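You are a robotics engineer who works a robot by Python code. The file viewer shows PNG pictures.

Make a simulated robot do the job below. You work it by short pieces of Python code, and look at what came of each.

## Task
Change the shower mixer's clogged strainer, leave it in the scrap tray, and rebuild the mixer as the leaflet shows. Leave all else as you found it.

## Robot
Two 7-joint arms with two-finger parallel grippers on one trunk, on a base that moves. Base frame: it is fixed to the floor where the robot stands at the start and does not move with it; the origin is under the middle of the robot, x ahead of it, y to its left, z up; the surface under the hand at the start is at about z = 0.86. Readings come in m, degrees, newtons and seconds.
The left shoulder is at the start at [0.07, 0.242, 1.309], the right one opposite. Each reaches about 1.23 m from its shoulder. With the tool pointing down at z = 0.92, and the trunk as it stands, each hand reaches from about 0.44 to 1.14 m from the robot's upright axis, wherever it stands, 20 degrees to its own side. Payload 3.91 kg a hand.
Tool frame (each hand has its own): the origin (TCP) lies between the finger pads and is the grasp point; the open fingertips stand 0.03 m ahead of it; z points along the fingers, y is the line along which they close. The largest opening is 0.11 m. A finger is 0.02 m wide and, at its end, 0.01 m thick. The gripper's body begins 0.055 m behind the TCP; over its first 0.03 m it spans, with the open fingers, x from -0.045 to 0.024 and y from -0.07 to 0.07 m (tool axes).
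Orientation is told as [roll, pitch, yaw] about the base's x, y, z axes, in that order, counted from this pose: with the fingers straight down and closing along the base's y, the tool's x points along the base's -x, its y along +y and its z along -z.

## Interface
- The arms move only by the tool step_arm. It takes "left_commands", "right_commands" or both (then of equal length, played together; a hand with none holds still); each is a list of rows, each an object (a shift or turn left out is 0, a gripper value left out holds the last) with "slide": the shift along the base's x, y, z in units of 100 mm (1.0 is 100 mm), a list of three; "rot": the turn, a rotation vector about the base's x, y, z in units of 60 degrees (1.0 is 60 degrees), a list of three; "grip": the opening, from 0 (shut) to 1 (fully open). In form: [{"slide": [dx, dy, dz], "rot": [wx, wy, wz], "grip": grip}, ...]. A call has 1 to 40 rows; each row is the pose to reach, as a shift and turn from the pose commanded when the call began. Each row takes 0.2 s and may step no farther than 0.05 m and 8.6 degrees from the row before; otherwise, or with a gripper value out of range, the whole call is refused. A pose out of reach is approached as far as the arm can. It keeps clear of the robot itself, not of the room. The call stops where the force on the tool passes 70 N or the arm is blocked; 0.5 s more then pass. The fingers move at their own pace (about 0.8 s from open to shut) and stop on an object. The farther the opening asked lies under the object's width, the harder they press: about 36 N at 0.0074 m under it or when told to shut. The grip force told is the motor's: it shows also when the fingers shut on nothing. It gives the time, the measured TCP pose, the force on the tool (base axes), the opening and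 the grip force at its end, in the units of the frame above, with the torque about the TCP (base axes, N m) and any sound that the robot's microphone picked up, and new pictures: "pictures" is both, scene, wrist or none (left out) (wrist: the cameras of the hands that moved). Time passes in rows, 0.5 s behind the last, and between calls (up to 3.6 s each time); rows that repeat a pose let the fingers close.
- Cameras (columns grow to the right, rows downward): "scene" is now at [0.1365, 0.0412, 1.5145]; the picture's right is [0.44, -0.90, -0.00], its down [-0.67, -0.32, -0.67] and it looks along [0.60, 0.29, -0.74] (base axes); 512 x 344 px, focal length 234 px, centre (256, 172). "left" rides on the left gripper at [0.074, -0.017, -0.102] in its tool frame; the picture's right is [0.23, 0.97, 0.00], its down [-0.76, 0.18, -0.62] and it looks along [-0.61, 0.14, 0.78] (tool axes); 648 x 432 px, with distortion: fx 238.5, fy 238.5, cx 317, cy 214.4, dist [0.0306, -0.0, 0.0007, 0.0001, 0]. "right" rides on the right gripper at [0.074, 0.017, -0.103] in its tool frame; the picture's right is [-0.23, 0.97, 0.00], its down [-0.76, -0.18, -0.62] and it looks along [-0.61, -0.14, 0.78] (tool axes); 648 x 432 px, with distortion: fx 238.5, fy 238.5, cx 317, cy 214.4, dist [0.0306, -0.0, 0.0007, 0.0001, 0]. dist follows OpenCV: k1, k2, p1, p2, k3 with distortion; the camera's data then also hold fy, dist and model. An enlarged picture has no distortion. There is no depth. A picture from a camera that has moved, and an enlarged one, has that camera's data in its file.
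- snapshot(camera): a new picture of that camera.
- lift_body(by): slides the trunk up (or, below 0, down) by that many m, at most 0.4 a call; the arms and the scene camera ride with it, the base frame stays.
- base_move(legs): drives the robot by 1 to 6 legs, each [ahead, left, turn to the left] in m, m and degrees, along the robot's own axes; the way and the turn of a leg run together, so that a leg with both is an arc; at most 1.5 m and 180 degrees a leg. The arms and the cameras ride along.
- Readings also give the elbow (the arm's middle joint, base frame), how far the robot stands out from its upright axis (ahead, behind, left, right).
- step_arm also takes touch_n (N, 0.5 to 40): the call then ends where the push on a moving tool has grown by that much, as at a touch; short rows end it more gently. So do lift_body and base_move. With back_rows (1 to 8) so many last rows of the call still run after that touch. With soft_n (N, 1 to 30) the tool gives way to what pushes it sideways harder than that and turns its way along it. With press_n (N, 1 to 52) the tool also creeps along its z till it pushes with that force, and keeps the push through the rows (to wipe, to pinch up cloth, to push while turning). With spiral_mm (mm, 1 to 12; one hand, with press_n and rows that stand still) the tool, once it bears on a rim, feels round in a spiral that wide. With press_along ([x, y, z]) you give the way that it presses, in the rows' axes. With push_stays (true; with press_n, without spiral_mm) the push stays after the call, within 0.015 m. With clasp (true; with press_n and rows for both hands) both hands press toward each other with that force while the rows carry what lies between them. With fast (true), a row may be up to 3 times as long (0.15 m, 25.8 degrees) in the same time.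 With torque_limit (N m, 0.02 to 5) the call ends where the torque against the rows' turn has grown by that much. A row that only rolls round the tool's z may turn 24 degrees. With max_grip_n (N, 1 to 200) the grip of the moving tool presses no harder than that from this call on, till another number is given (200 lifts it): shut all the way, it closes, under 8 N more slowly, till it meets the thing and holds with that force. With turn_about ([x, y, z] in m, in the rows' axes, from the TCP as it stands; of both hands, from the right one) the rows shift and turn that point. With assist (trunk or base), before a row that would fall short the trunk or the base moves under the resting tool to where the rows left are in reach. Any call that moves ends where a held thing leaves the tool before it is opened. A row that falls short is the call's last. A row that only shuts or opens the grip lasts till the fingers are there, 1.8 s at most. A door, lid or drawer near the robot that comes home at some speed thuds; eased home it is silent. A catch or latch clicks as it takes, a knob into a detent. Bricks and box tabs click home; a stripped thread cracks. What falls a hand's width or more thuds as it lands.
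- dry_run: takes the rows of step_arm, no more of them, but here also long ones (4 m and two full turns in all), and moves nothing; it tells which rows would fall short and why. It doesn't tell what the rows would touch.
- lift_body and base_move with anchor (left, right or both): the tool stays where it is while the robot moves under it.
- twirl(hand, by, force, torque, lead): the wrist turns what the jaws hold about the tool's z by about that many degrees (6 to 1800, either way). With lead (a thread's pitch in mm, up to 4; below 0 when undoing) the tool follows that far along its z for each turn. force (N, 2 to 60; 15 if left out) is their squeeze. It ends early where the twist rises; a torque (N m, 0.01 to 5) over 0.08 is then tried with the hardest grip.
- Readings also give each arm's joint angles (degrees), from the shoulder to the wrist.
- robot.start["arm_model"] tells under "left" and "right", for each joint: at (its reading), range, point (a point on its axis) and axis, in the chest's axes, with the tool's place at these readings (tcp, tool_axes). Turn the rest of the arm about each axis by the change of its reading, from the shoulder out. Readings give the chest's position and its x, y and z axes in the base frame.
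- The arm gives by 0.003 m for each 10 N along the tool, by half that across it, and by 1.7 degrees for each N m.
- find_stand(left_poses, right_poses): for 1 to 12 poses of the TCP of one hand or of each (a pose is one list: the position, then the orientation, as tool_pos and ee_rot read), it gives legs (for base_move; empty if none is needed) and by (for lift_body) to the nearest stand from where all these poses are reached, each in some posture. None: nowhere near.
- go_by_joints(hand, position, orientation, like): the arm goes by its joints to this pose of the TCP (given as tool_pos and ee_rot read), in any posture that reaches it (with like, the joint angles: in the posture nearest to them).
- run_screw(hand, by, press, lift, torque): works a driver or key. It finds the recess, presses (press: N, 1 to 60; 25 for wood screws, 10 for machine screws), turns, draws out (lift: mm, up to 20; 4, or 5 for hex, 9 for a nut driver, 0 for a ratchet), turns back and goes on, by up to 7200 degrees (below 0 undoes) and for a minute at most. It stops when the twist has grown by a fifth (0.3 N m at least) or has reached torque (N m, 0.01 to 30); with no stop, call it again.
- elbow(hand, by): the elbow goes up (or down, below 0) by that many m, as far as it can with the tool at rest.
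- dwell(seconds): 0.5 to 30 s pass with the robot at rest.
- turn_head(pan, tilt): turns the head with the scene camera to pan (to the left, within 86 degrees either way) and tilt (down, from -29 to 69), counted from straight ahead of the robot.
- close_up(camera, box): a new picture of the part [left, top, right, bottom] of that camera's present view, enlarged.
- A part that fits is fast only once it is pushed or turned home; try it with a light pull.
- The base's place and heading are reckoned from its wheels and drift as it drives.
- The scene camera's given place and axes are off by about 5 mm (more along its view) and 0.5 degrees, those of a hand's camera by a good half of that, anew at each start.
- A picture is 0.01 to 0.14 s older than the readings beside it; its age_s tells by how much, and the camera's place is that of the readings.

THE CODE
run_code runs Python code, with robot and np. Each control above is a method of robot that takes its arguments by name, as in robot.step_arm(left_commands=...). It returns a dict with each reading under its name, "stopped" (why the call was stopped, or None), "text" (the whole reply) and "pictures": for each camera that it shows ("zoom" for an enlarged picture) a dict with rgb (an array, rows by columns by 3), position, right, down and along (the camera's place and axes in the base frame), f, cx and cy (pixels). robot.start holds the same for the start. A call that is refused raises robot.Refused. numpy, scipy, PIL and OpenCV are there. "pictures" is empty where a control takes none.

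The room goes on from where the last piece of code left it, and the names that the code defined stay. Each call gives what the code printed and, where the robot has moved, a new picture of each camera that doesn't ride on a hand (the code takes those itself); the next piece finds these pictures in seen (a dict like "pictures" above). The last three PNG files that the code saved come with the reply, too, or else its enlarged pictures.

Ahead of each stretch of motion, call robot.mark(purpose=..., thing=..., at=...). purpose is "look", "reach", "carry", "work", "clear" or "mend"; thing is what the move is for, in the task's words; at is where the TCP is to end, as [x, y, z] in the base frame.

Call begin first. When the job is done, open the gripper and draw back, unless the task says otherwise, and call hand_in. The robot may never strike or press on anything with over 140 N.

Request:
begin()

```text
The code runs in /workdir/runs/start0.
time_s: 0.0
left_tool_pos: [0.6236, 0.5996, 1.136]
left_ee_rot: [0.0, 0.1, 0.1]
left_contact_force: [-0.3, 0.7, -0.5]
left_ft_torque: [-0.02, 0.02, -0.01]
left_finger_gap: 0.11
left_finger_force: 0.1
left_joint angles: [29.1, 79.0, -19.4, 111.6, 84.3, -102.7, 25.5]
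left_elbow: [0.1567, 0.7724, 1.2281]
right_tool_pos: [0.7459, -0.009, 1.0958]
right_ee_rot: [-0.1, 0.0, 0.0]
right_contact_force: [0.3, 0.6, -0.6]
right_ft_torque: [0.02, 0.0, 0.03]
right_finger_gap: 0.11
right_finger_force: 0.1
right_joint angles: [68.8, 26.0, -64.9, 103.3, 73.8, -108.4, 70.3]
right_elbow: [0.5445, -0.4489, 1.1423]
trunk travel left (down, up): [-0.754, 0.186]
robot x, y, heading: [0.0022, -0.0042, -0.0]
stands out: [0.804, 0.27, 0.863, 0.534]
chest position: [0.0113, 0.0037, 1.3088]
chest axes: [[1.0, 0.0, -0.0085], [0.0, 1.0, -0.0036], [0.0085, 0.0036, 1.0]]
head pan, tilt: [25.9, 47.3]
at 0 s; pictures: scene
```

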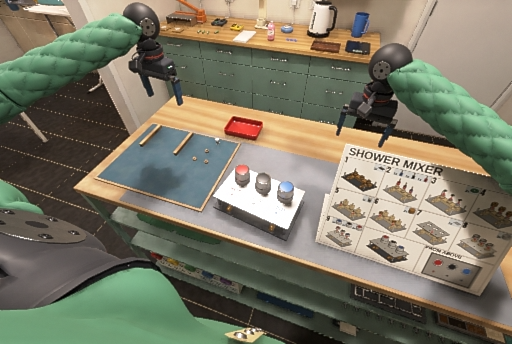

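```python
from PIL import Image
import json
def save(p,name):
    Image.fromarray(np.asarray(p['rgb']).astype(np.uint8)).save(name)
print(robot.start.keys())
for k,v in robot.start['pictures'].items():
    print(k,{a:b for a,b in v.items() if a!='rgb'})
r=robot.close_up(camera='scene',box=[315,135,512,300])
print(r['text'])
z=r['pictures']['zoom']; print(z['rgb'].shape,{a:b for a,b in z.items() if a!='rgb'})
save(z,'a.png')
r=robot.close_up(camera='scene',box=[205,150,315,245]); save(r['pictures']['zoom'],'b.png')
r=robot.close_up(camera='scene',box=[90,105,275,220]); save(r['pictures']['zoom'],'c.png')
```

```text
dict_keys(['stopped', 'text', 'time_s', 'left_tool_pos', 'left_ee_rot', 'left_contact_force', 'left_ft_torque', 'left_finger_gap', 'left_finger_force', 'left_joint angles', 'left_elbow', 'right_tool_pos', 'right_ee_rot', 'right_contact_force', 'right_ft_torque', 'right_finger_gap', 'right_finger_force', 'right_joint angles', 'right_elbow', 'trunk travel left (down, up)', 'robot x, y, heading', 'stands out', 'chest position', 'chest axes', 'head pan, tilt', 'pictures', 'arm_model'])
scene {'position': array([0.1365, 0.0412, 1.5145]), 'right': array([ 4.374e-01, -8.993e-01, -5.000e-04]), 'down': array([-0.6663, -0.3238, -0.6717]), 'along': array([ 0.6039,  0.2941, -0.7408]), 'f': 234.4, 'cx': 256.0, 'cy': 172.0, 'age_s': 0.025}
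right {'position': array([0.673 , 0.0103, 1.1984]), 'right': array([ 0.2292,  0.9733, -0.0015]), 'down': array([ 0.7617, -0.1783,  0.6229]), 'along': array([ 0.606 , -0.1439, -0.7823]), 'f': 238.5, 'cx': 317.0, 'cy': 214.4, 'fy': 238.5, 'dist': array([ 0.0306, -0.    ,  0.0007,  0.0001,  0.    ]), 'model': 'radial', 'age_s': 0.04}
left {'position': array([0.5503, 0.5832, 1.2379]), 'right': array([-2.265e-01,  9.740e-01,  3.000e-04]), 'down': array([0.7628, 0.1772, 0.6218]), 'along': array([ 0.6056,  0.141 , -0.7831]), 'f': 238.5, 'cx': 317.0, 'cy': 214.4, 'fy': 238.5, 'dist': array([ 0.0306, -0.    ,  0.0007,  0.0001,  0.    ]), 'model': 'radial', 'age_s': 0.027}
2.08 times; it has an f, cx and cy of its own
(344, 512, 3) {'position': array([0.1365, 0.0412, 1.5145]), 'right': array([ 4.374e-01, -8.993e-01, -5.000e-04]), 'down': array([-0.6663, -0.3238, -0.6717]), 'along': array([ 0.6039,  0.2941, -0.7408]), 'f': 488.7, 'cx': -21.7, 'cy': 77.1, 'age_s': 0.025}
at 0 s; pictures: a.png, b.png, c.png
```

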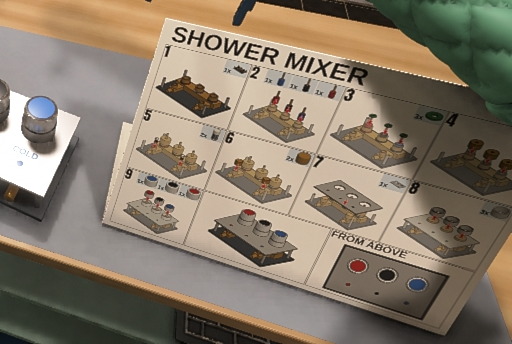

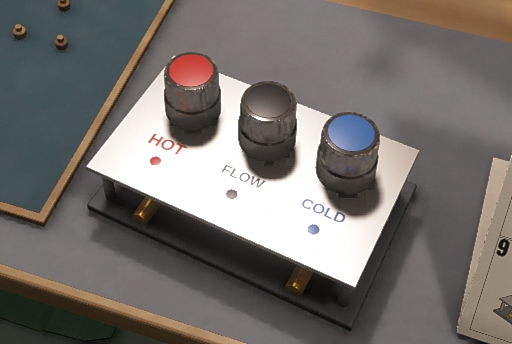

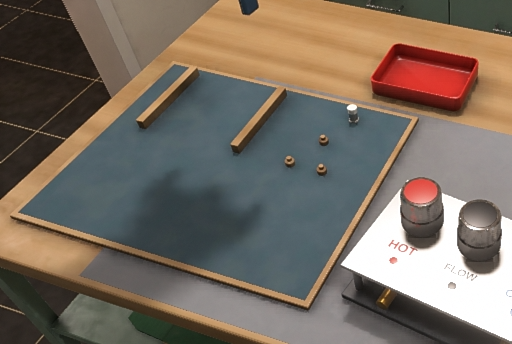

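```python
def zoom(cam,box):
    return robot.close_up(camera=cam,box=[float(b) for b in box])['pictures']['zoom']
def tile(ims,cols,name):
    ims=[np.asarray(i['rgb'] if isinstance(i,dict) else i).astype(np.uint8) for i in ims]
    h=max(i.shape[0] for i in ims);w=max(i.shape[1] for i in ims)
    rows=(len(ims)+cols-1)//cols
    out=np.zeros((rows*h,cols*w,3),np.uint8)
    for k,i in enumerate(ims):
        out[(k//cols)*h:(k//cols)*h+i.shape[0],(k%cols)*w:(k%cols)*w+i.shape[1]]=i
    Image.fromarray(out).save(name)
def z2s(u,v): # from zoom a to scene
    return ((u+21.7)/488.7*234.4+256,(v-77.1)/488.7*234.4+172)
cs=[(197,88),(287,105),(383,130),(478,160),(175,150),(258,172),(350,195),(445,222),(155,207),(245,235),(385,275)]
ims=[]
for c in cs:
    u,v=z2s(*c)
    ims.append(zoom('scene',[u-36,v-24,u+36,v+24]))
tile(ims[:4],2,'a.png');tile(ims[4:8],2,'b.png');tile(ims[8:],2,'c.png')
```

```text
Traceback (most recent call last):
  File "code2", line 18, in <module>
    ims.append(zoom('scene',[u-36,v-24,u+36,v+24]))
               ~~~~^^^^^^^^^^^^^^^^^^^^^^^^^^^^^^^
  File "code2", line 3, in zoom
    return robot.close_up(camera=cam,box=[float(b) for b in box])['pictures']['zoom']
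           ~~~~~~~~~~~~~~^^^^^^^^^^^^^^^^^^^^^^^^^^^^^^^^^^^^^^^^
Refused: 531.6760384694087 is not a number from 0 to 512
at 0 s; pictures: 005_zoom.png, 006_zoom.png, 007_zoom.png
```

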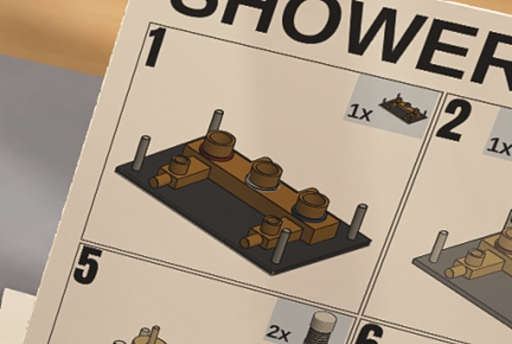

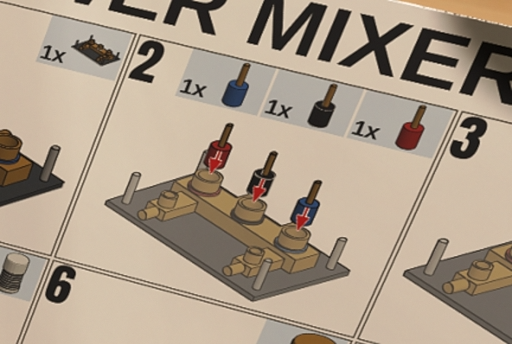

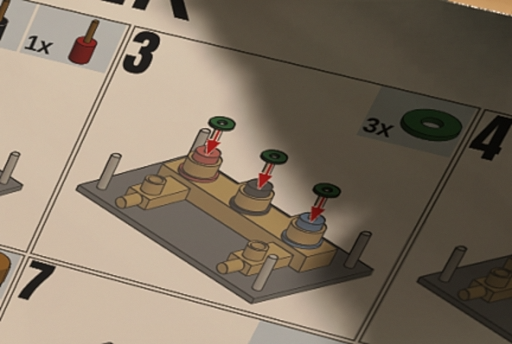

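```python
def zc(cam,u,v,w=36,h=None):
    W,H=(512,344) if cam=='scene' else (648,432)
    h=h or w*2/3
    u=min(max(u,w),W-w); v=min(max(v,h),H-h)
    return zoom(cam,[u-w,v-h,u+w,v+h])
ims=[]
for c in cs[3:]:
    u,v=z2s(*c)
    ims.append(zc('scene',u,v))
tile(ims[:4],2,'a.png');tile(ims[4:8],2,'b.png')
tile([robot.start['pictures']['left'],robot.start['pictures']['right']],2,'c.png')
```

```text
at 0 s; pictures: a.png, b.png, c.png
```

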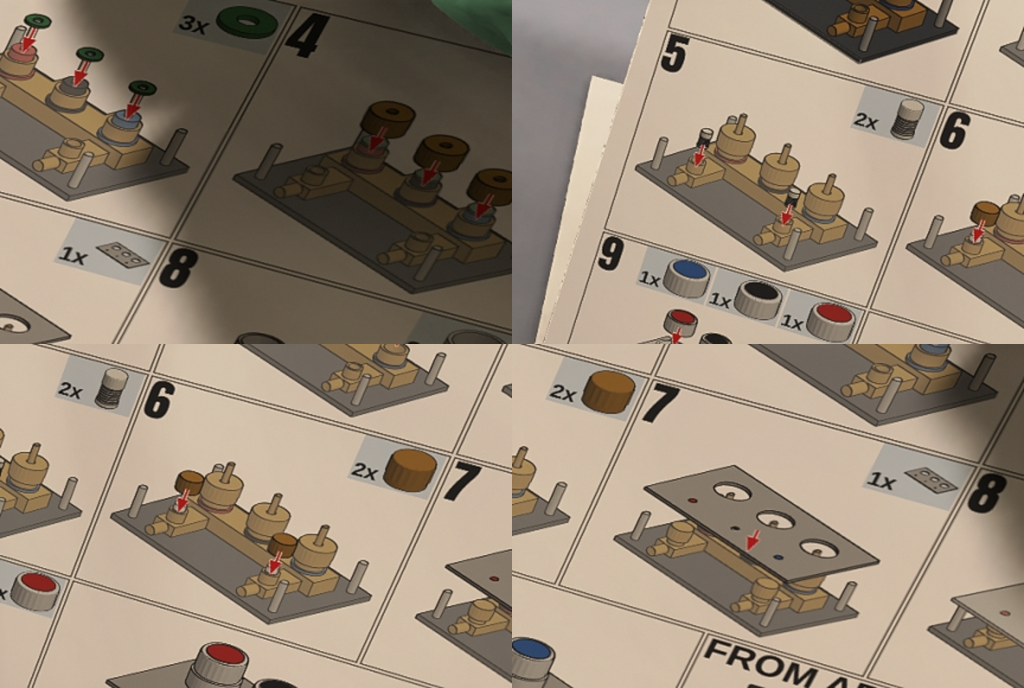

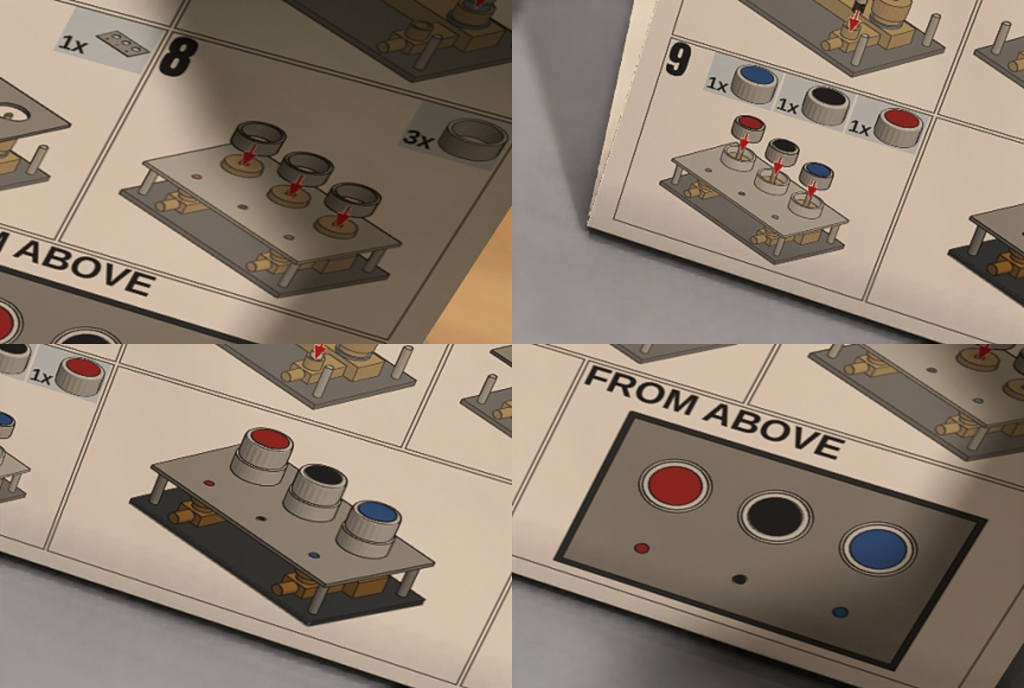

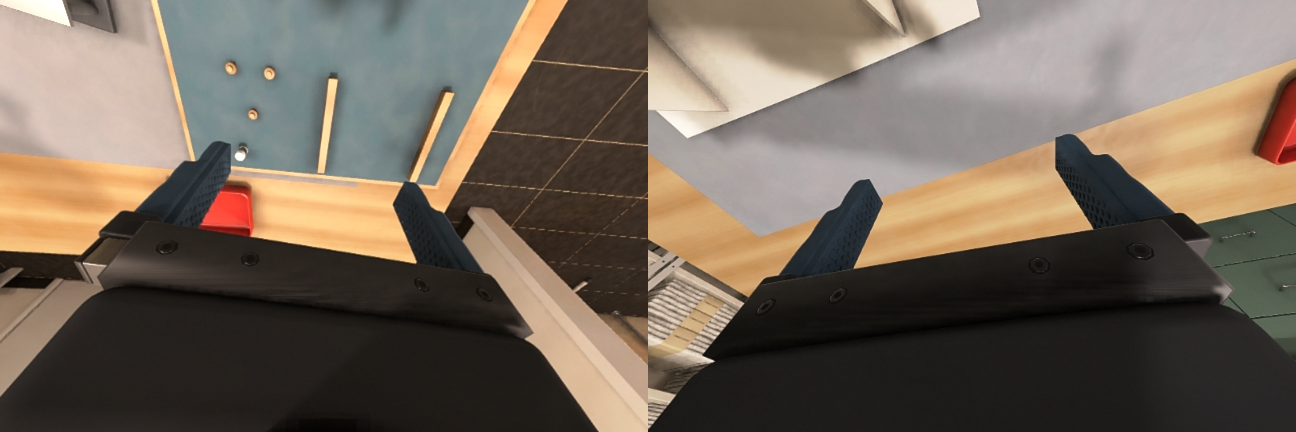

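```python
Z={}
Z['m1']=zc('scene',240,190,42);Z['m2']=zc('scene',280,205,42)
Z['mat1']=zc('scene',200,150,42);Z['mat2']=zc('scene',160,140,42)
def big(z,name,s=2):
    im=Image.fromarray(np.asarray(z['rgb']).astype(np.uint8)); im.resize((im.width*s,im.height*s),Image.BICUBIC).save(name)
big(Z['m1'],'a.png');big(Z['m2'],'b.png');big(Z['mat1'],'c.png')
for k,z in Z.items(): print(k,z['f'],z['cx'],z['cy'])
```

```text
m1 1428.8 353.5 62.3
m2 1428.8 109.7 -29.1
mat1 1428.8 597.3 306.1
mat2 1428.8 841.1 367.0
at 0 s; pictures: a.png, b.png, c.png
```

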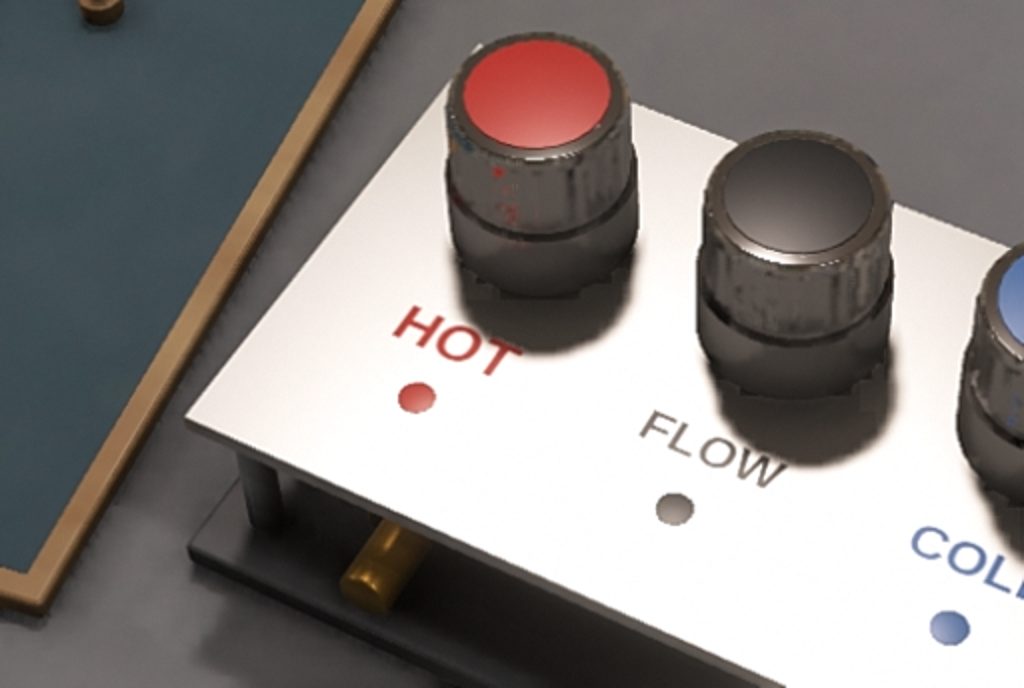

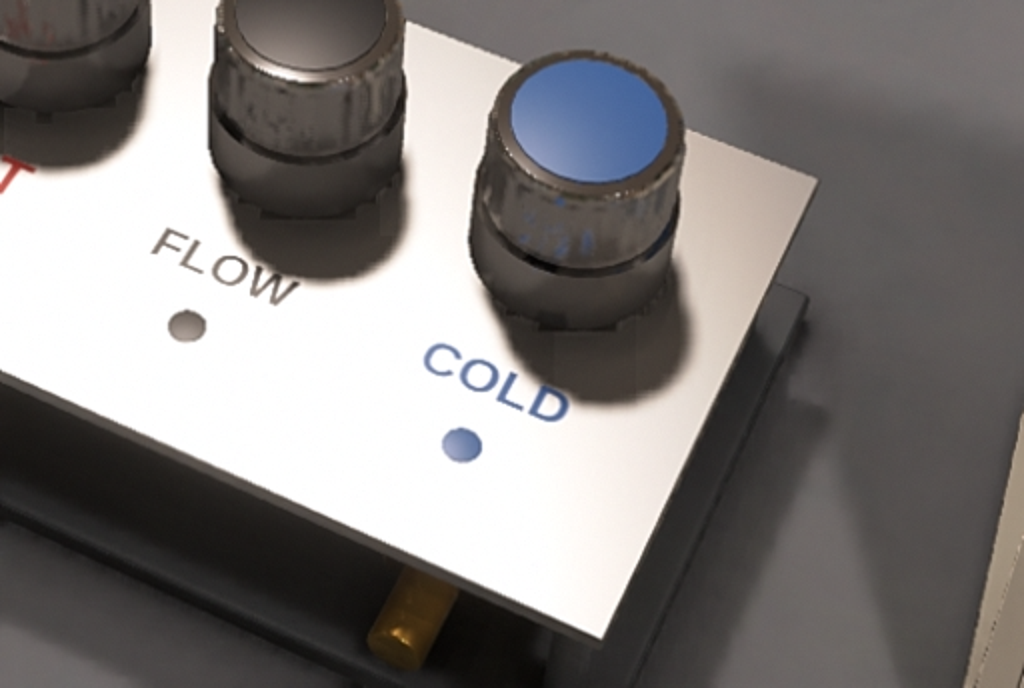

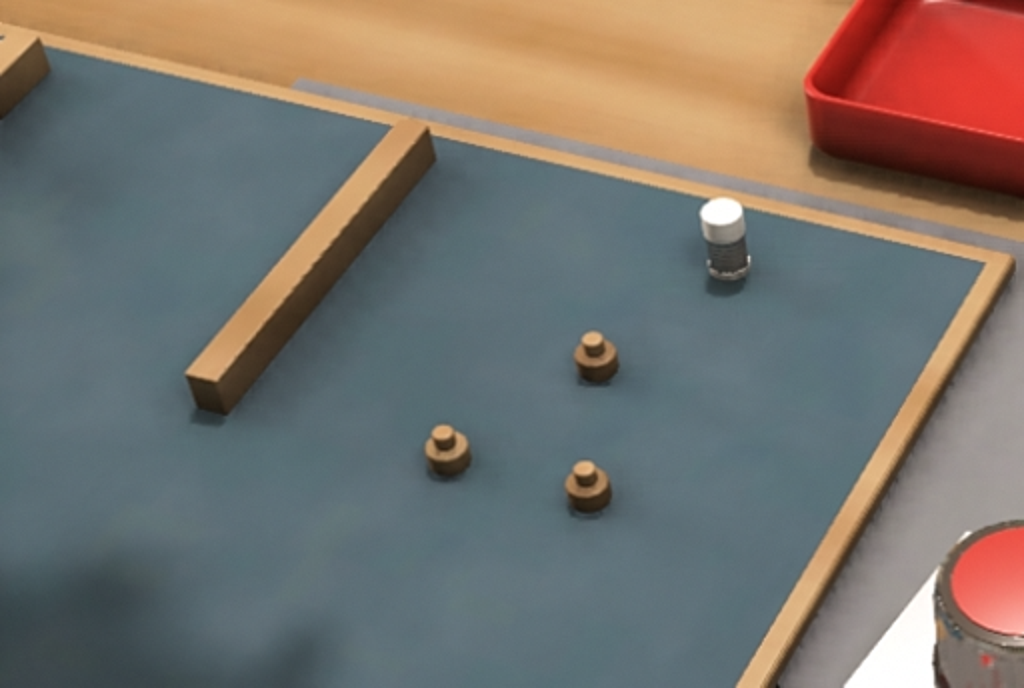

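```python
import cv2
def ray(p,u,v):
    f=p['f'];fy=p.get('fy',f)
    x=(u-p['cx'])/f;y=(v-p['cy'])/fy
    if p.get('dist') is not None:
        K=np.array([[f,0,p['cx']],[0,fy,p['cy']],[0,0,1.]])
        x,y=cv2.undistortPoints(np.array([[[u,v]]],float),K,np.array(p['dist'],float))[0,0]
    d=np.array(p['along'])+x*np.array(p['right'])+y*np.array(p['down'])
    return np.array(p['position'],float),d/np.linalg.norm(d)
def onz(p,u,v,z):
    o,d=ray(p,u,v);return o+d*(z-o[2])/d[2]
def tri(*obs):
    A=np.zeros((3,3));b=np.zeros(3);R=[]
    for p,u,v in obs:
        o,d=ray(p,u,v);M=np.eye(3)-np.outer(d,d);A+=M;b+=M@o;R.append((o,M))
    X=np.linalg.solve(A,b)
    return X,[float(np.linalg.norm(M@(X-o))) for o,M in R]
def proj(p,X):
    X=np.atleast_2d(np.array(X,float))-np.array(p['position'])
    x=X@np.array(p['right']);y=X@np.array(p['down']);z=X@np.array(p['along'])
    x=x/z;y=y/z
    if p.get('dist') is not None:
        k1,k2,p1,p2,k3=p['dist'];r2=x*x+y*y;s=1+k1*r2+k2*r2**2+k3*r2**3
        x,y=x*s+2*p1*x*y+p2*(r2+2*x*x),y*s+p1*(r2+2*y*y)+2*p2*x*y
    return np.squeeze(np.stack([p['cx']+p['f']*x,p['cy']+p.get('fy',p['f'])*y],-1))
np.set_printoptions(precision=4,suppress=True,linewidth=150)
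Z['L1']=zc('left',255,110,90);Z['L2']=zc('left',385,125,100);Z['L3']=zc('left',60,40,70)
big(Z['L1'],'a.png',2);big(Z['L2'],'b.png',2);big(Z['mat2'],'c.png',2)
print(Z['L1']['rgb'].shape)
```

```text
(436, 648, 3)
at 0 s; pictures: a.png, b.png, c.png
```

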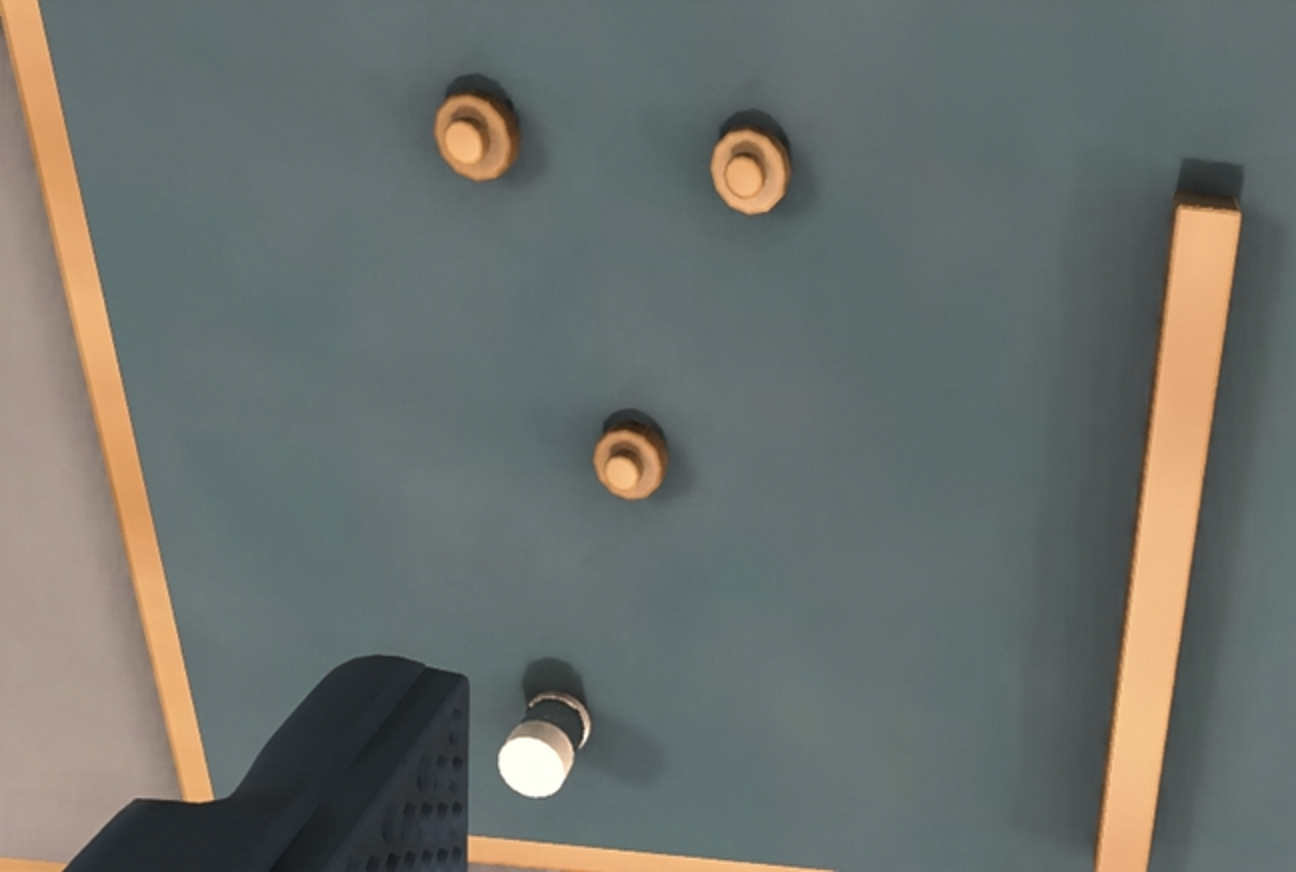

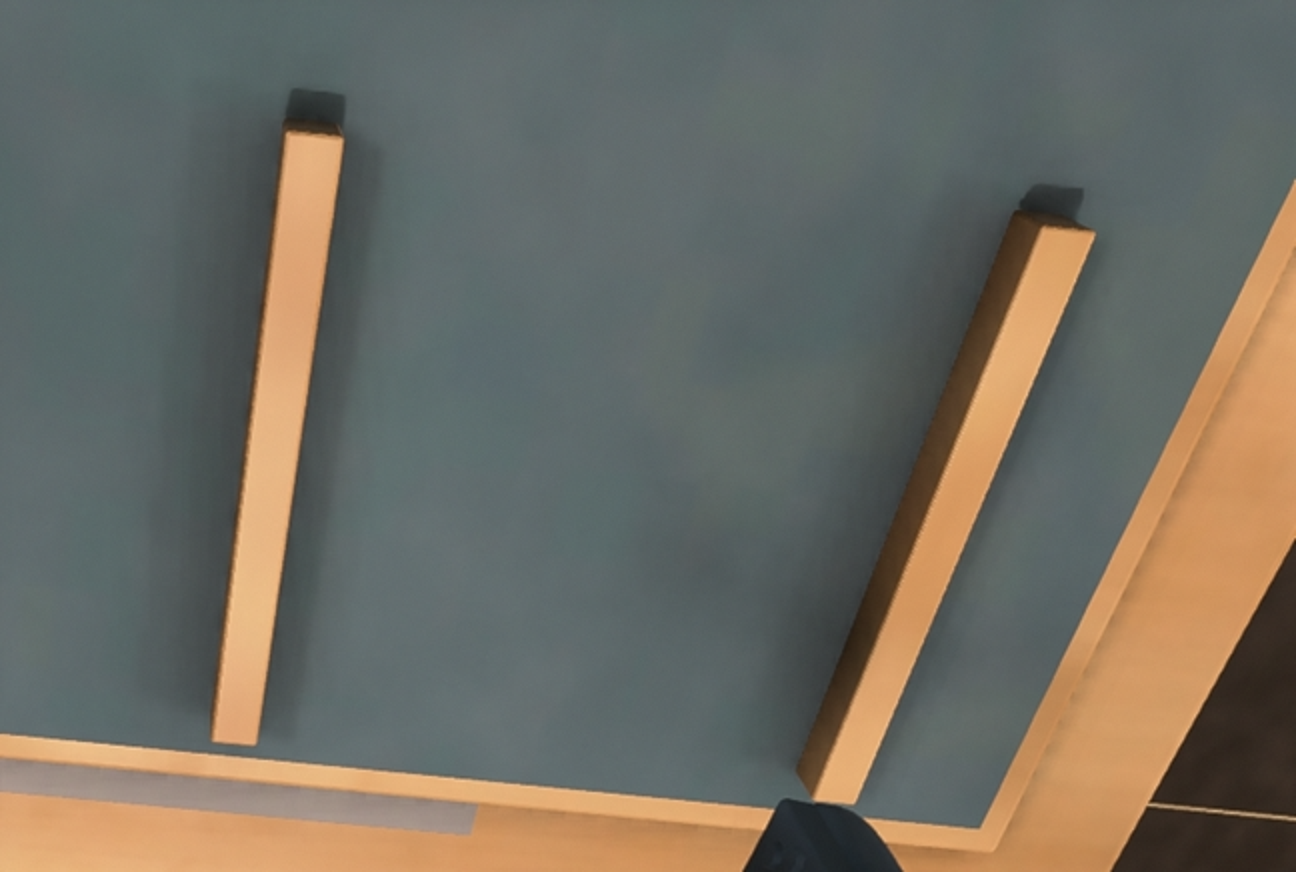

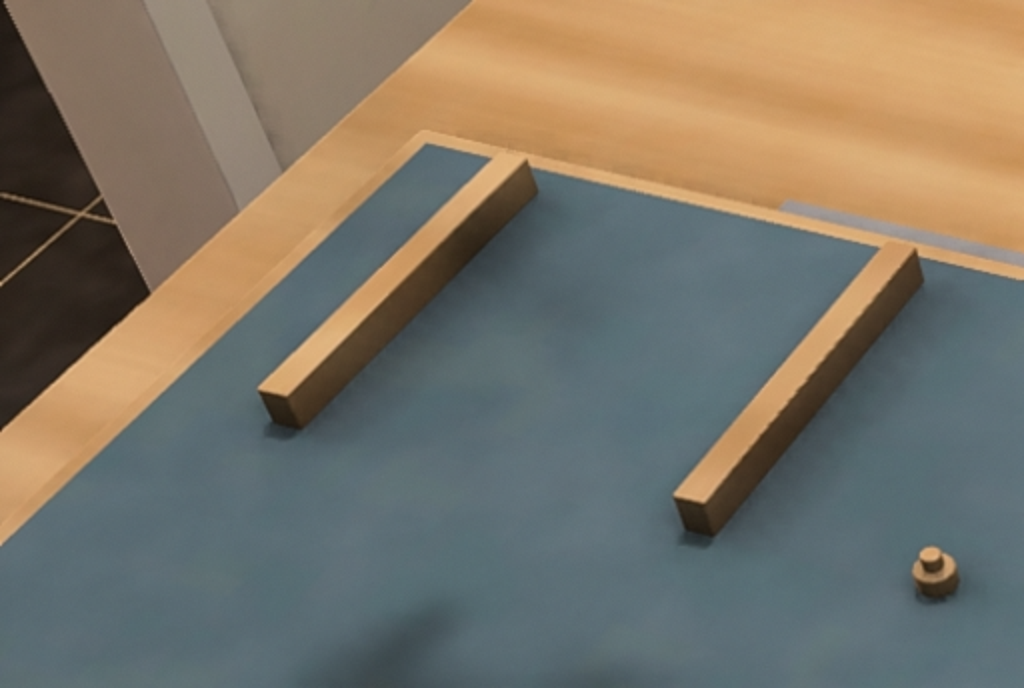

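```python
def B(z,u,v,s=2): return (z,(u+.5)/s-.5,(v+.5)/s-.5)
m1,m2,t1,t2,L1,L2=[Z[k] for k in ['m1','m2','mat1','mat2','L1','L2']]
pts={'pegA':[B(t1,584,470),B(L1,463,142)],'pegB':[B(t1,443,434),B(L1,743,175)],'pegC':[B(t1,593,341),B(L1,621,470)],
'new':[B(t1,721,211),B(L1,533,767)],
'r1n_r':[B(t1,217,380),B(L1,1176,206)],'r1n_l':[B(t1,186,375),B(L1,1240,211)],
'r1f_r':[B(t2,917,248),B(L2,212,741)],'r2n_r':[B(t2,289,396),B(L2,1043,225)],'r2n_l':[B(t2,259,391),B(L2,1095,233)],'r2f_r':[B(t2,527,158),B(L2,813,800)],
'r2n_bot':[B(t2,300,428),B(L2,1017,210)],'matcorner':[B(t2,427,143),B(L2,980,828)]}
for k,o in pts.items(): print(k,tri(*o))
big(Z['L3'],'a.png',2)
Z['tray']=zc('scene',243,128,42);big(Z['tray'],'b.png')
```

```text
pegA (array([0.6191, 0.4868, 0.8873]), [0.0004320547030853329, 0.0004320547030852799])
pegB (array([0.6128, 0.5351, 0.888 ]), [0.0006317391209138147, 0.0006317391209138502])
pegC (array([0.6686, 0.5171, 0.8883]), [2.9528994472616583e-05, 2.9528994472535668e-05])
new (array([0.729 , 0.5051, 0.9011]), [0.0005124209369835932, 0.0005124209369837134])
r1n_r (array([0.5991, 0.6107, 0.892 ]), [0.001342765672537549, 0.0013427656725376147])
r1n_l (array([0.5974, 0.622 , 0.891 ]), [0.0013768510651208984, 0.001376851065120656])
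r1f_r (array([0.7316, 0.6261, 0.8938]), [0.000290946024926487, 0.0002909460249266741])
r2n_r (array([0.5799, 0.7648, 0.892 ]), [0.0025450566442989327, 0.0025450566442990286])
r2n_l (array([0.5788, 0.7772, 0.8902]), [0.002903027098304401, 0.0029030270983042648])
r2f_r (array([0.7099, 0.7764, 0.8984]), [0.0020405896460996098, 0.0020405896460995083])
r2n_bot (array([0.5795, 0.7655, 0.8781]), [0.003016935646880126, 0.003016935646880027])
matcorner (array([0.7142, 0.8318, 0.8842]), [0.002592424240414561, 0.0025924242404146143])
at 0 s; pictures: a.png, b.png
```

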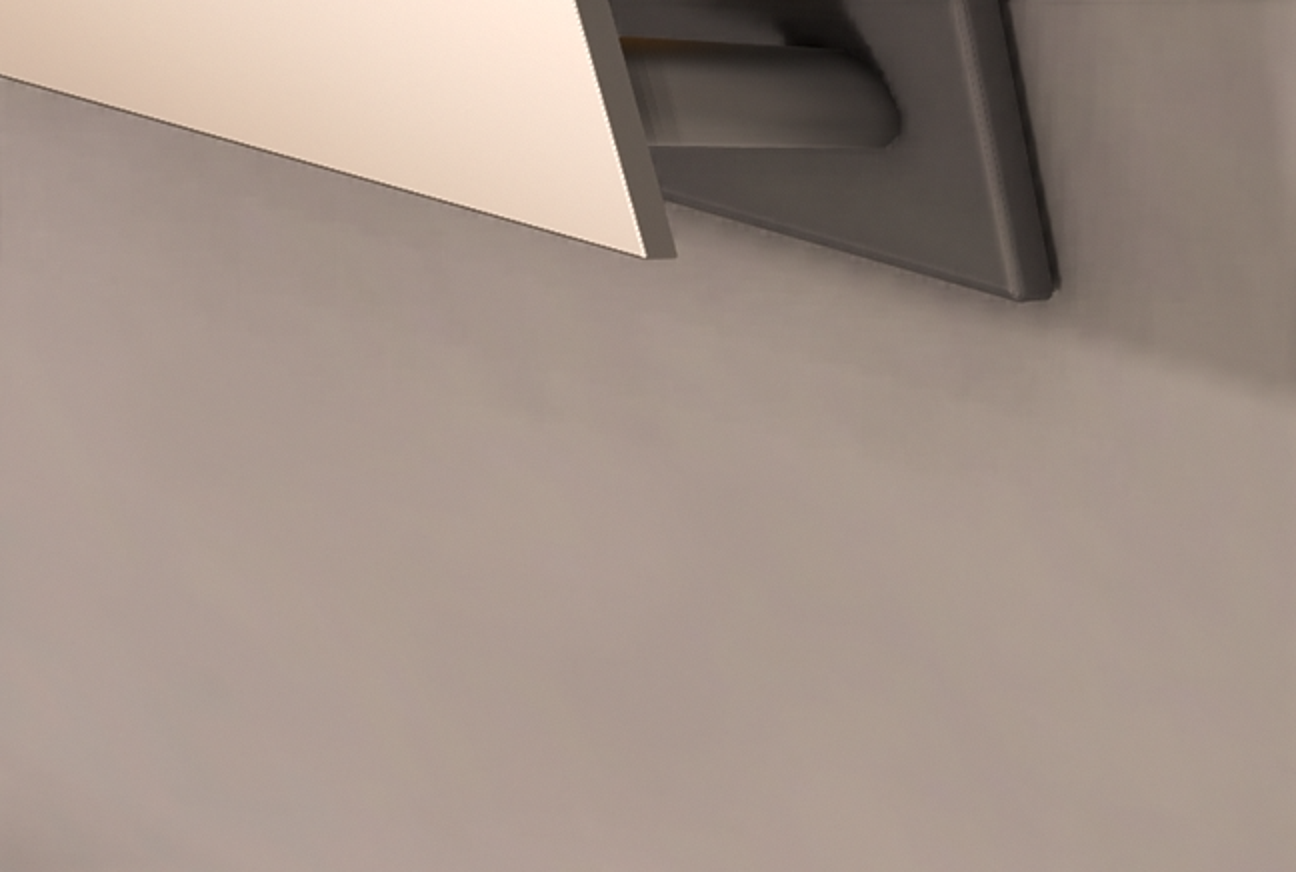

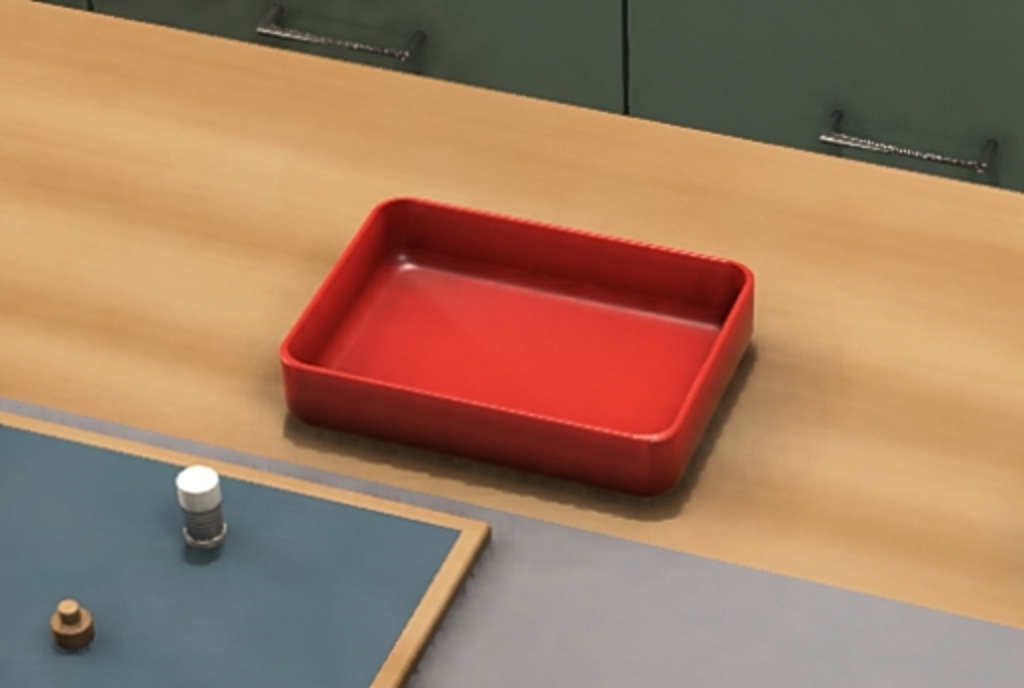

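```python
L3=Z['L3']
X,e=tri(B(m1,481,44),B(L3,644,257));print('plate FL',X,e)
for zp in [0.915,0.92,0.925,0.93]:
    c=[onz(*B(m1,481,44),zp),onz(*B(m1,185,416),zp),onz(*B(m2,603,638),zp),onz(*B(m2,818,180),zp)]
    print(zp,np.array(c)[:,:2].ravel(),[round(np.linalg.norm(c[i]-c[(i+1)%4]),4) for i in range(4)], onz(*B(L3,644,257),zp))
for zb in [0.865,0.87,0.875]:
    print('base',zb,onz(*B(m1,189,546),zb),onz(*B(m2,808,297),zb),onz(*B(L3,1018,297),zb))
for zk in [0.955,0.96,0.965,0.97,0.975]:
    k=[onz(*B(m1,537,94),zk),onz(*B(m1,798,195),zk),onz(*B(m2,590,119),zk)]
    print(zk,np.array(k)[:,:2].ravel(),np.linalg.norm(k[0]-k[1]),np.linalg.norm(onz(*B(m1,447,97),zk)-onz(*B(m1,630,97),zk)))
for nm,uv in [('red',B(m1,417,397)),('blk',B(m1,675,509)),('blue',B(m2,462,445))]: print(nm,onz(*uv,0.922))
t=Z['tray']
print([onz(*B(t,*uv),0.885) for uv in [(281,360),(392,192),(760,265),(668,445)]])
S0=robot.start['pictures']['scene']
print('mat',[onz(S0,*uv,0.868) for uv in [(94,178),(159,124),(241,143),(201,210)]])
print('leaflet',[onz(S0,*uv,0.862) for uv in [(316,241),(480,296)]])
print('table',[onz(S0,*uv,0.862) for uv in [(74,188),(181,96),(506,318)]])
print(robot.start['arm_model']['left'])
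```

```text
plate FL [0.6139 0.3458 0.9278] [0.0006671518582633013, 0.0006671518582632644]
0.915 [0.6251 0.3523 0.4744 0.3565 0.4682 0.104  0.6181 0.1006] [np.float64(0.1507), np.float64(0.2526), np.float64(0.1499), np.float64(0.2518)] [0.6159 0.3366 0.915 ]
0.92 [0.621  0.3498 0.4716 0.3539 0.4654 0.1035 0.614  0.1001] [np.float64(0.1494), np.float64(0.2505), np.float64(0.1487), np.float64(0.2497)] [0.6149 0.3404 0.92  ]
0.925 [0.6169 0.3472 0.4688 0.3513 0.4626 0.1029 0.61   0.0996] [np.float64(0.1482), np.float64(0.2484), np.float64(0.1474), np.float64(0.2476)] [0.6138 0.3442 0.925 ]
0.93 [0.6128 0.3446 0.466  0.3486 0.4599 0.1024 0.606  0.0991] [np.float64(0.1469), np.float64(0.2463), np.float64(0.1462), np.float64(0.2455)] [0.6128 0.348  0.93  ]
base 0.865 [0.4663 0.358  0.865 ] [0.6181 0.0954 0.865 ] [0.6195 0.3451 0.865 ]
base 0.87 [0.4638 0.3556 0.87  ] [0.6144 0.095  0.87  ] [0.6186 0.3482 0.87  ]
base 0.875 [0.4613 0.3532 0.875 ] [0.6107 0.0946 0.875 ] [0.6177 0.3514 0.875 ]
0.955 [0.5828 0.3092 0.5809 0.2316 0.5794 0.1539] 0.07758499275239149 0.04880747975804379
0.96 [0.5788 0.3068 0.5769 0.2299 0.5754 0.1529] 0.07689165054727624 0.04837130925082263
0.965 [0.5748 0.3044 0.5729 0.2282 0.5715 0.1519] 0.07619830834216106 0.047935138743601564
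0.97 [0.5708 0.302  0.569  0.2265 0.5675 0.1509] 0.07550496613704592 0.047498968236380404
0.975 [0.5668 0.2996 0.565  0.2248 0.5636 0.1499] 0.07481162393193068 0.04706279772915929
red [0.5017 0.3024 0.922 ]
blk [0.4997 0.2272 0.922 ]
blue [0.4978 0.1522 0.922 ]
[array([0.8142, 0.5257, 0.885 ]), array([0.9215, 0.5414, 0.885 ]), array([0.9404, 0.3959, 0.885 ]), array([0.8318, 0.3808, 0.885 ])]
mat [array([0.3793, 0.8154, 0.868 ]), array([0.7361, 0.8265, 0.868 ]), array([0.7837, 0.4263, 0.868 ]), array([0.4358, 0.3856, 0.868 ])]
leaflet [array([0.4978, 0.0194, 0.862 ]), array([ 0.5348, -0.3971,  0.862 ])]
table [array([0.3181, 0.8464, 0.862 ]), array([0.9851, 0.8983, 0.862 ]), array([ 0.5053, -0.4465,  0.862 ])]
{'at': [29.13, 79.0, -19.41, 111.62, 84.33, -102.68, 25.46], 'range': [[-66.0, 170.0], [-23.0, 147.0], [-147.0, 147.0], [2.0, 144.0], [-164.0, 164.0], [-115.0, 115.0], [-172.0, 172.0]], 'point': [[0.0589, 0.1511, 0.0018], [0.0589, 0.2378, 0.0021], [0.0742, 0.3971, -0.0242], [0.1463, 0.7666, -0.0789], [0.3031, 0.7323, -0.0454], [0.601, 0.5892, 0.0324], [0.6018, 0.5896, -0.0226]], 'axis': [[0.0, -1.0, -0.0036], [0.8694, -0.0018, 0.4941], [-0.0943, -0.9822, 0.1624], [0.1685, -0.1765, -0.9698], [-0.8774, 0.4214, -0.2292], [-0.4303, -0.9026, -0.0124], [-0.0143, -0.0069, 0.9999]], 'slides': [False, False, False, False, False, False, False], 'tcp': [0.6037, 0.5905, -0.1576], 'tool_axes': [[-0.9999, 0.0006, -0.0143], [0.0005, 1.0, 0.0069], [0.0143, 0.0069, -0.9999]]}
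at 0 s; pictures: none, as the robot has not moved
```

```python
from scipy.spatial.transform import Rotation as Rot, Slerp
R0=np.diag([-1.,1,-1])
def Rm(rpy): return Rot.from_euler('xyz',rpy,degrees=True).as_matrix()@R0
def rpy(R): return Rot.from_matrix(R@R0).as_euler('xyz',degrees=True)
Z['gl']=zc('scene',158,72,56);Z['gr']=zc('scene',368,112,56);Z['edge']=zc('scene',245,235,60);Z['emb']=zc('scene',243,320,42)
tile([Z['gl'],Z['gr'],Z['edge'],Z['emb']],2,'a.png')
big(Z['edge'],'b.png')
cmd={h:(np.array(robot.start[h+'_tool_pos']),Rm(robot.start[h+'_ee_rot'])) for h in ['left','right']}
def rowto(h,p,R,g=None):
    p0,Rc=cmd[h]
    r={'slide':[float(x) for x in (np.array(p)-p0)*10],'rot':[float(x) for x in Rot.from_matrix(R@Rc.T).as_rotvec(degrees=True)/60]}
    if g is not None: r['grip']=float(np.clip(g/0.11,0,1))
    return r
for sgn in [1,-1]:
    zt=np.array([1.,0,0]);yt=np.array([0,0,1.])*sgn;Rp=np.stack([np.cross(yt,zt),yt,zt],1)
    print(sgn,Rp[:,0],rpy(Rp))
    r=robot.dry_run(right_commands=[rowto('right',[0.55,-0.05,1.2],cmd['right'][1]),rowto('right',[0.42,0.1,1.05],Rp),rowto('right',[0.42,0.225,0.922],Rp),rowto('right',[0.46,0.225,0.922],Rp)])
    print(r['text'])
```

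```text
1 [0. 1. 0.] [ 90.   0. -90.]
right hand would fall short: row 2, 3, 4 (row 2: joint 4 at its end (1 is at the shoulder); short by 0.164 m and 79.0 degrees; another posture of the arm reaches the last pose; with assist the robot looks for a place from which the rows are in reach)
-1 [ 0. -1.  0.] [-90.   0.  90.]
right hand would fall short: row 2, 3, 4 (row 2: joint 2, 6 at its end (1 is at the shoulder); short by 0.033 m and 16.0 degrees; another posture of the arm reaches the last pose; with assist the robot looks for a place from which the rows are in reach)
at 0 s; pictures: scene, a.png, b.png
```

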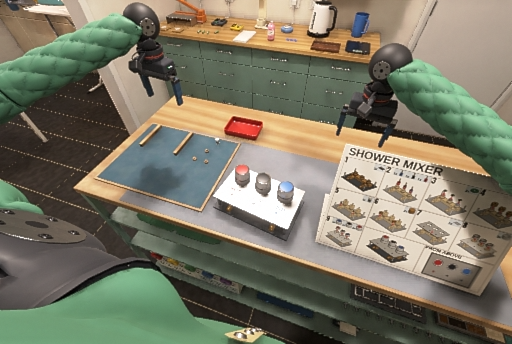

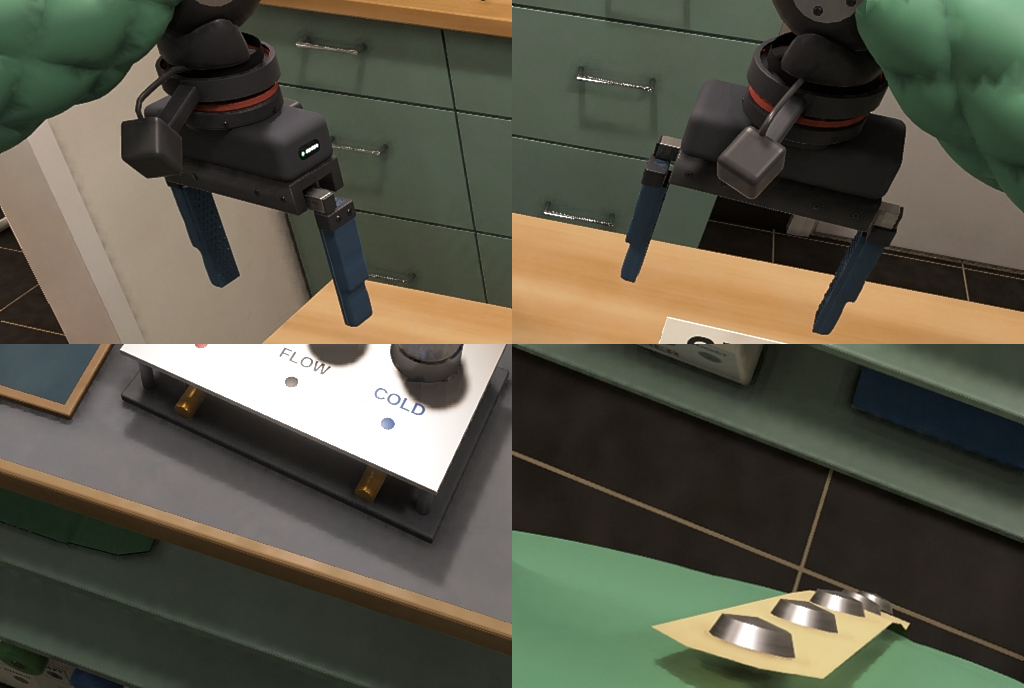

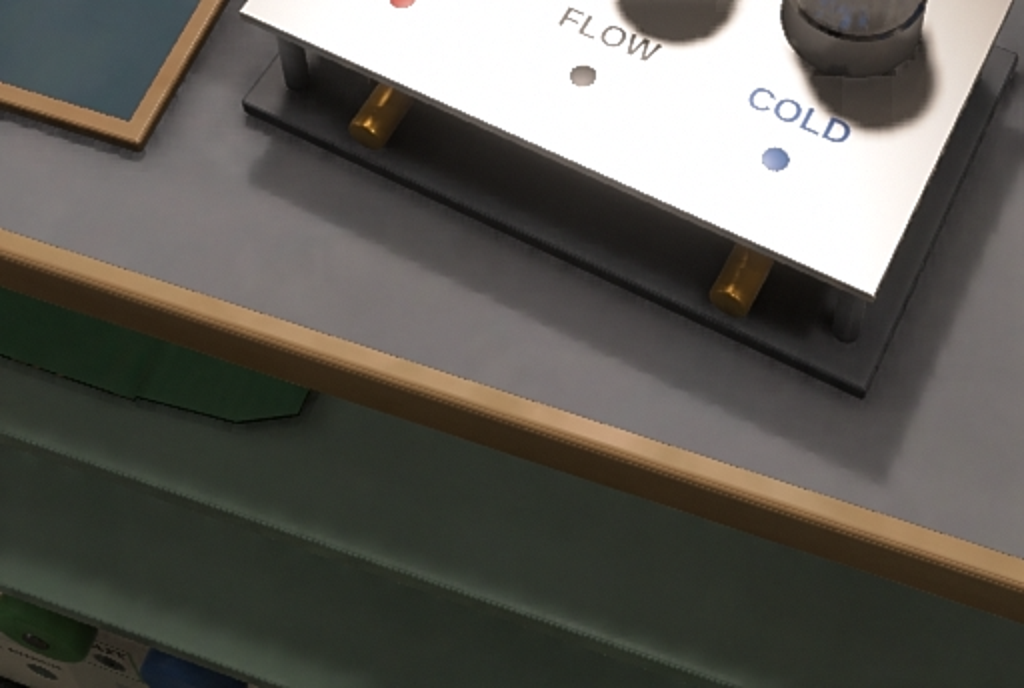

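```python
last={}
gcmd={'left':0.11,'right':0.11}
def path(h,wps,step=0.04,rstep=7.5,blend=0.03,g=None,gspan=(0,1),ease=True):
    """wps: list of (pos,R or None). returns list of (p,R,g)"""
    P=[cmd[h][0]];Rs=[cmd[h][1]]
    for p,R in wps:
        P.append(np.array(p,float));Rs.append(Rs[-1] if R is None else R)
    n=len(P)-1
    # dense path with rounded corners, param u
    L=[np.linalg.norm(P[i+1]-P[i]) for i in range(n)]
    us=np.linspace(0,n,400*n+1)
    def lin(u):
        i=min(int(u),n-1);return P[i]+(u-i)*(P[i+1]-P[i])
    D=np.array([lin(u) for u in us])
    for i in range(1,n):
        if L[i-1]<1e-6 or L[i]<1e-6: continue
        b=min(blend,L[i-1]/2,L[i]/2);u0=i-b/L[i-1];u1=i+b/L[i]
        m=(us>=u0)&(us<=u1);uu=us[m]
        t=np.where(uu<i,0.5*(uu-u0)/max(i-u0,1e-9),0.5+0.5*(uu-i)/max(u1-i,1e-9))[:,None]
        D[m]=(1-t)**2*lin(u0)+2*t*(1-t)*P[i]+t**2*lin(u1)
    sl=Slerp(np.arange(n+1),Rot.from_matrix(np.array(Rs)));RR=sl(us)
    dp=np.linalg.norm(np.diff(D,axis=0),axis=1)/step
    dr=np.degrees((RR[1:]*RR[:-1].inv()).magnitude())/rstep
    s=np.concatenate([[0],np.cumsum(np.maximum(dp,dr)+1e-9)]);T=s[-1]
    if ease and T>1.0:
        N=int(np.ceil(T+1.0));w=np.ones(N);w[0]=0.55;w[-1]=0.45
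    else:
        N=max(1,int(np.ceil(T-1e-3)));w=np.ones(N)
    ss=np.cumsum(w)/w.sum()*T
    out=[]
    for k,x in enumerate(ss):
        u=min(np.interp(x,s,us),n)
        p=np.array([np.interp(u,us,D[:,j]) for j in range(3)])
        gg=None
        if g is not None and (k+1)/N>=gspan[0]: gg=g
        out.append((p,sl(u).as_matrix(),gg))
    return out
def show(r,hs=('left',)):
    for h in hs:
        print(h,'pos',r[h+'_tool_pos'],'rot',r[h+'_ee_rot'],'F',r[h+'_contact_force'],'T',r[h+'_ft_torque'],'gap',r[h+'_finger_gap'],'gf',r[h+'_finger_force'])
    known=('time_s','left_','right_','trunk travel','robot x','stands out','chest','head pan')
    extra=[l for l in r['text'].split('\n') if not l.startswith(known)]
    print('t',r['time_s'],'stopped:',r['stopped'],'|',' ; '.join(extra))
def run(seqs,quiet=False,**kw):
    global last
    n=max(len(s) for s in seqs.values())
    args={}
    for h,s in seqs.items():
        s=list(s)+[s[-1]]*(n-len(s))
        args[h+'_commands']=[rowto(h,*x) for x in s]
    r=robot.step_arm(**args,**kw);last=r
    for h,s in seqs.items():
        if r['stopped'] or 'press_n' in kw or 'soft_n' in kw:
            cmd[h]=(np.array(r[h+'_tool_pos']),Rm(r[h+'_ee_rot']))
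        else: cmd[h]=(np.array(s[-1][0]),s[-1][1])
    if not quiet: show(r,list(seqs))
    return r
def hold(h,n=1,g=None): return [(cmd[h][0],cmd[h][1],g)]*n
RD=Rm([0,0,-1.4])
robot.mark(purpose='reach',thing='red knob',at=[0.567,0.300,0.982])
r=run({'left':path('left',[([0.567,0.300,1.09],RD),([0.567,0.300,1.035],RD)],g=0.066,blend=0.05)},pictures='wrist')
W1=r['pictures']['left'];big(W1,'a.png')
print(proj(W1,[[0.567,0.3,0.974],[0.565,0.225,0.974],[0.564,0.15,0.974]]))
```

```text
left pos [0.5661, 0.2981, 1.0364] rot [0.0, 0.1, -1.4] F [0.5, 0.1, -0.4] T [-0.02, -0.02, 0.0] gap 0.0656 gf 0.1
t 3.1 stopped: None | left joints allow a turn about the tool's z of: [230.0, -110.0]
[[317.663  157.5559]
 [211.9339 134.0221]
 [ 87.4143 107.0697]]
at 3 s; pictures: scene, a.png
```

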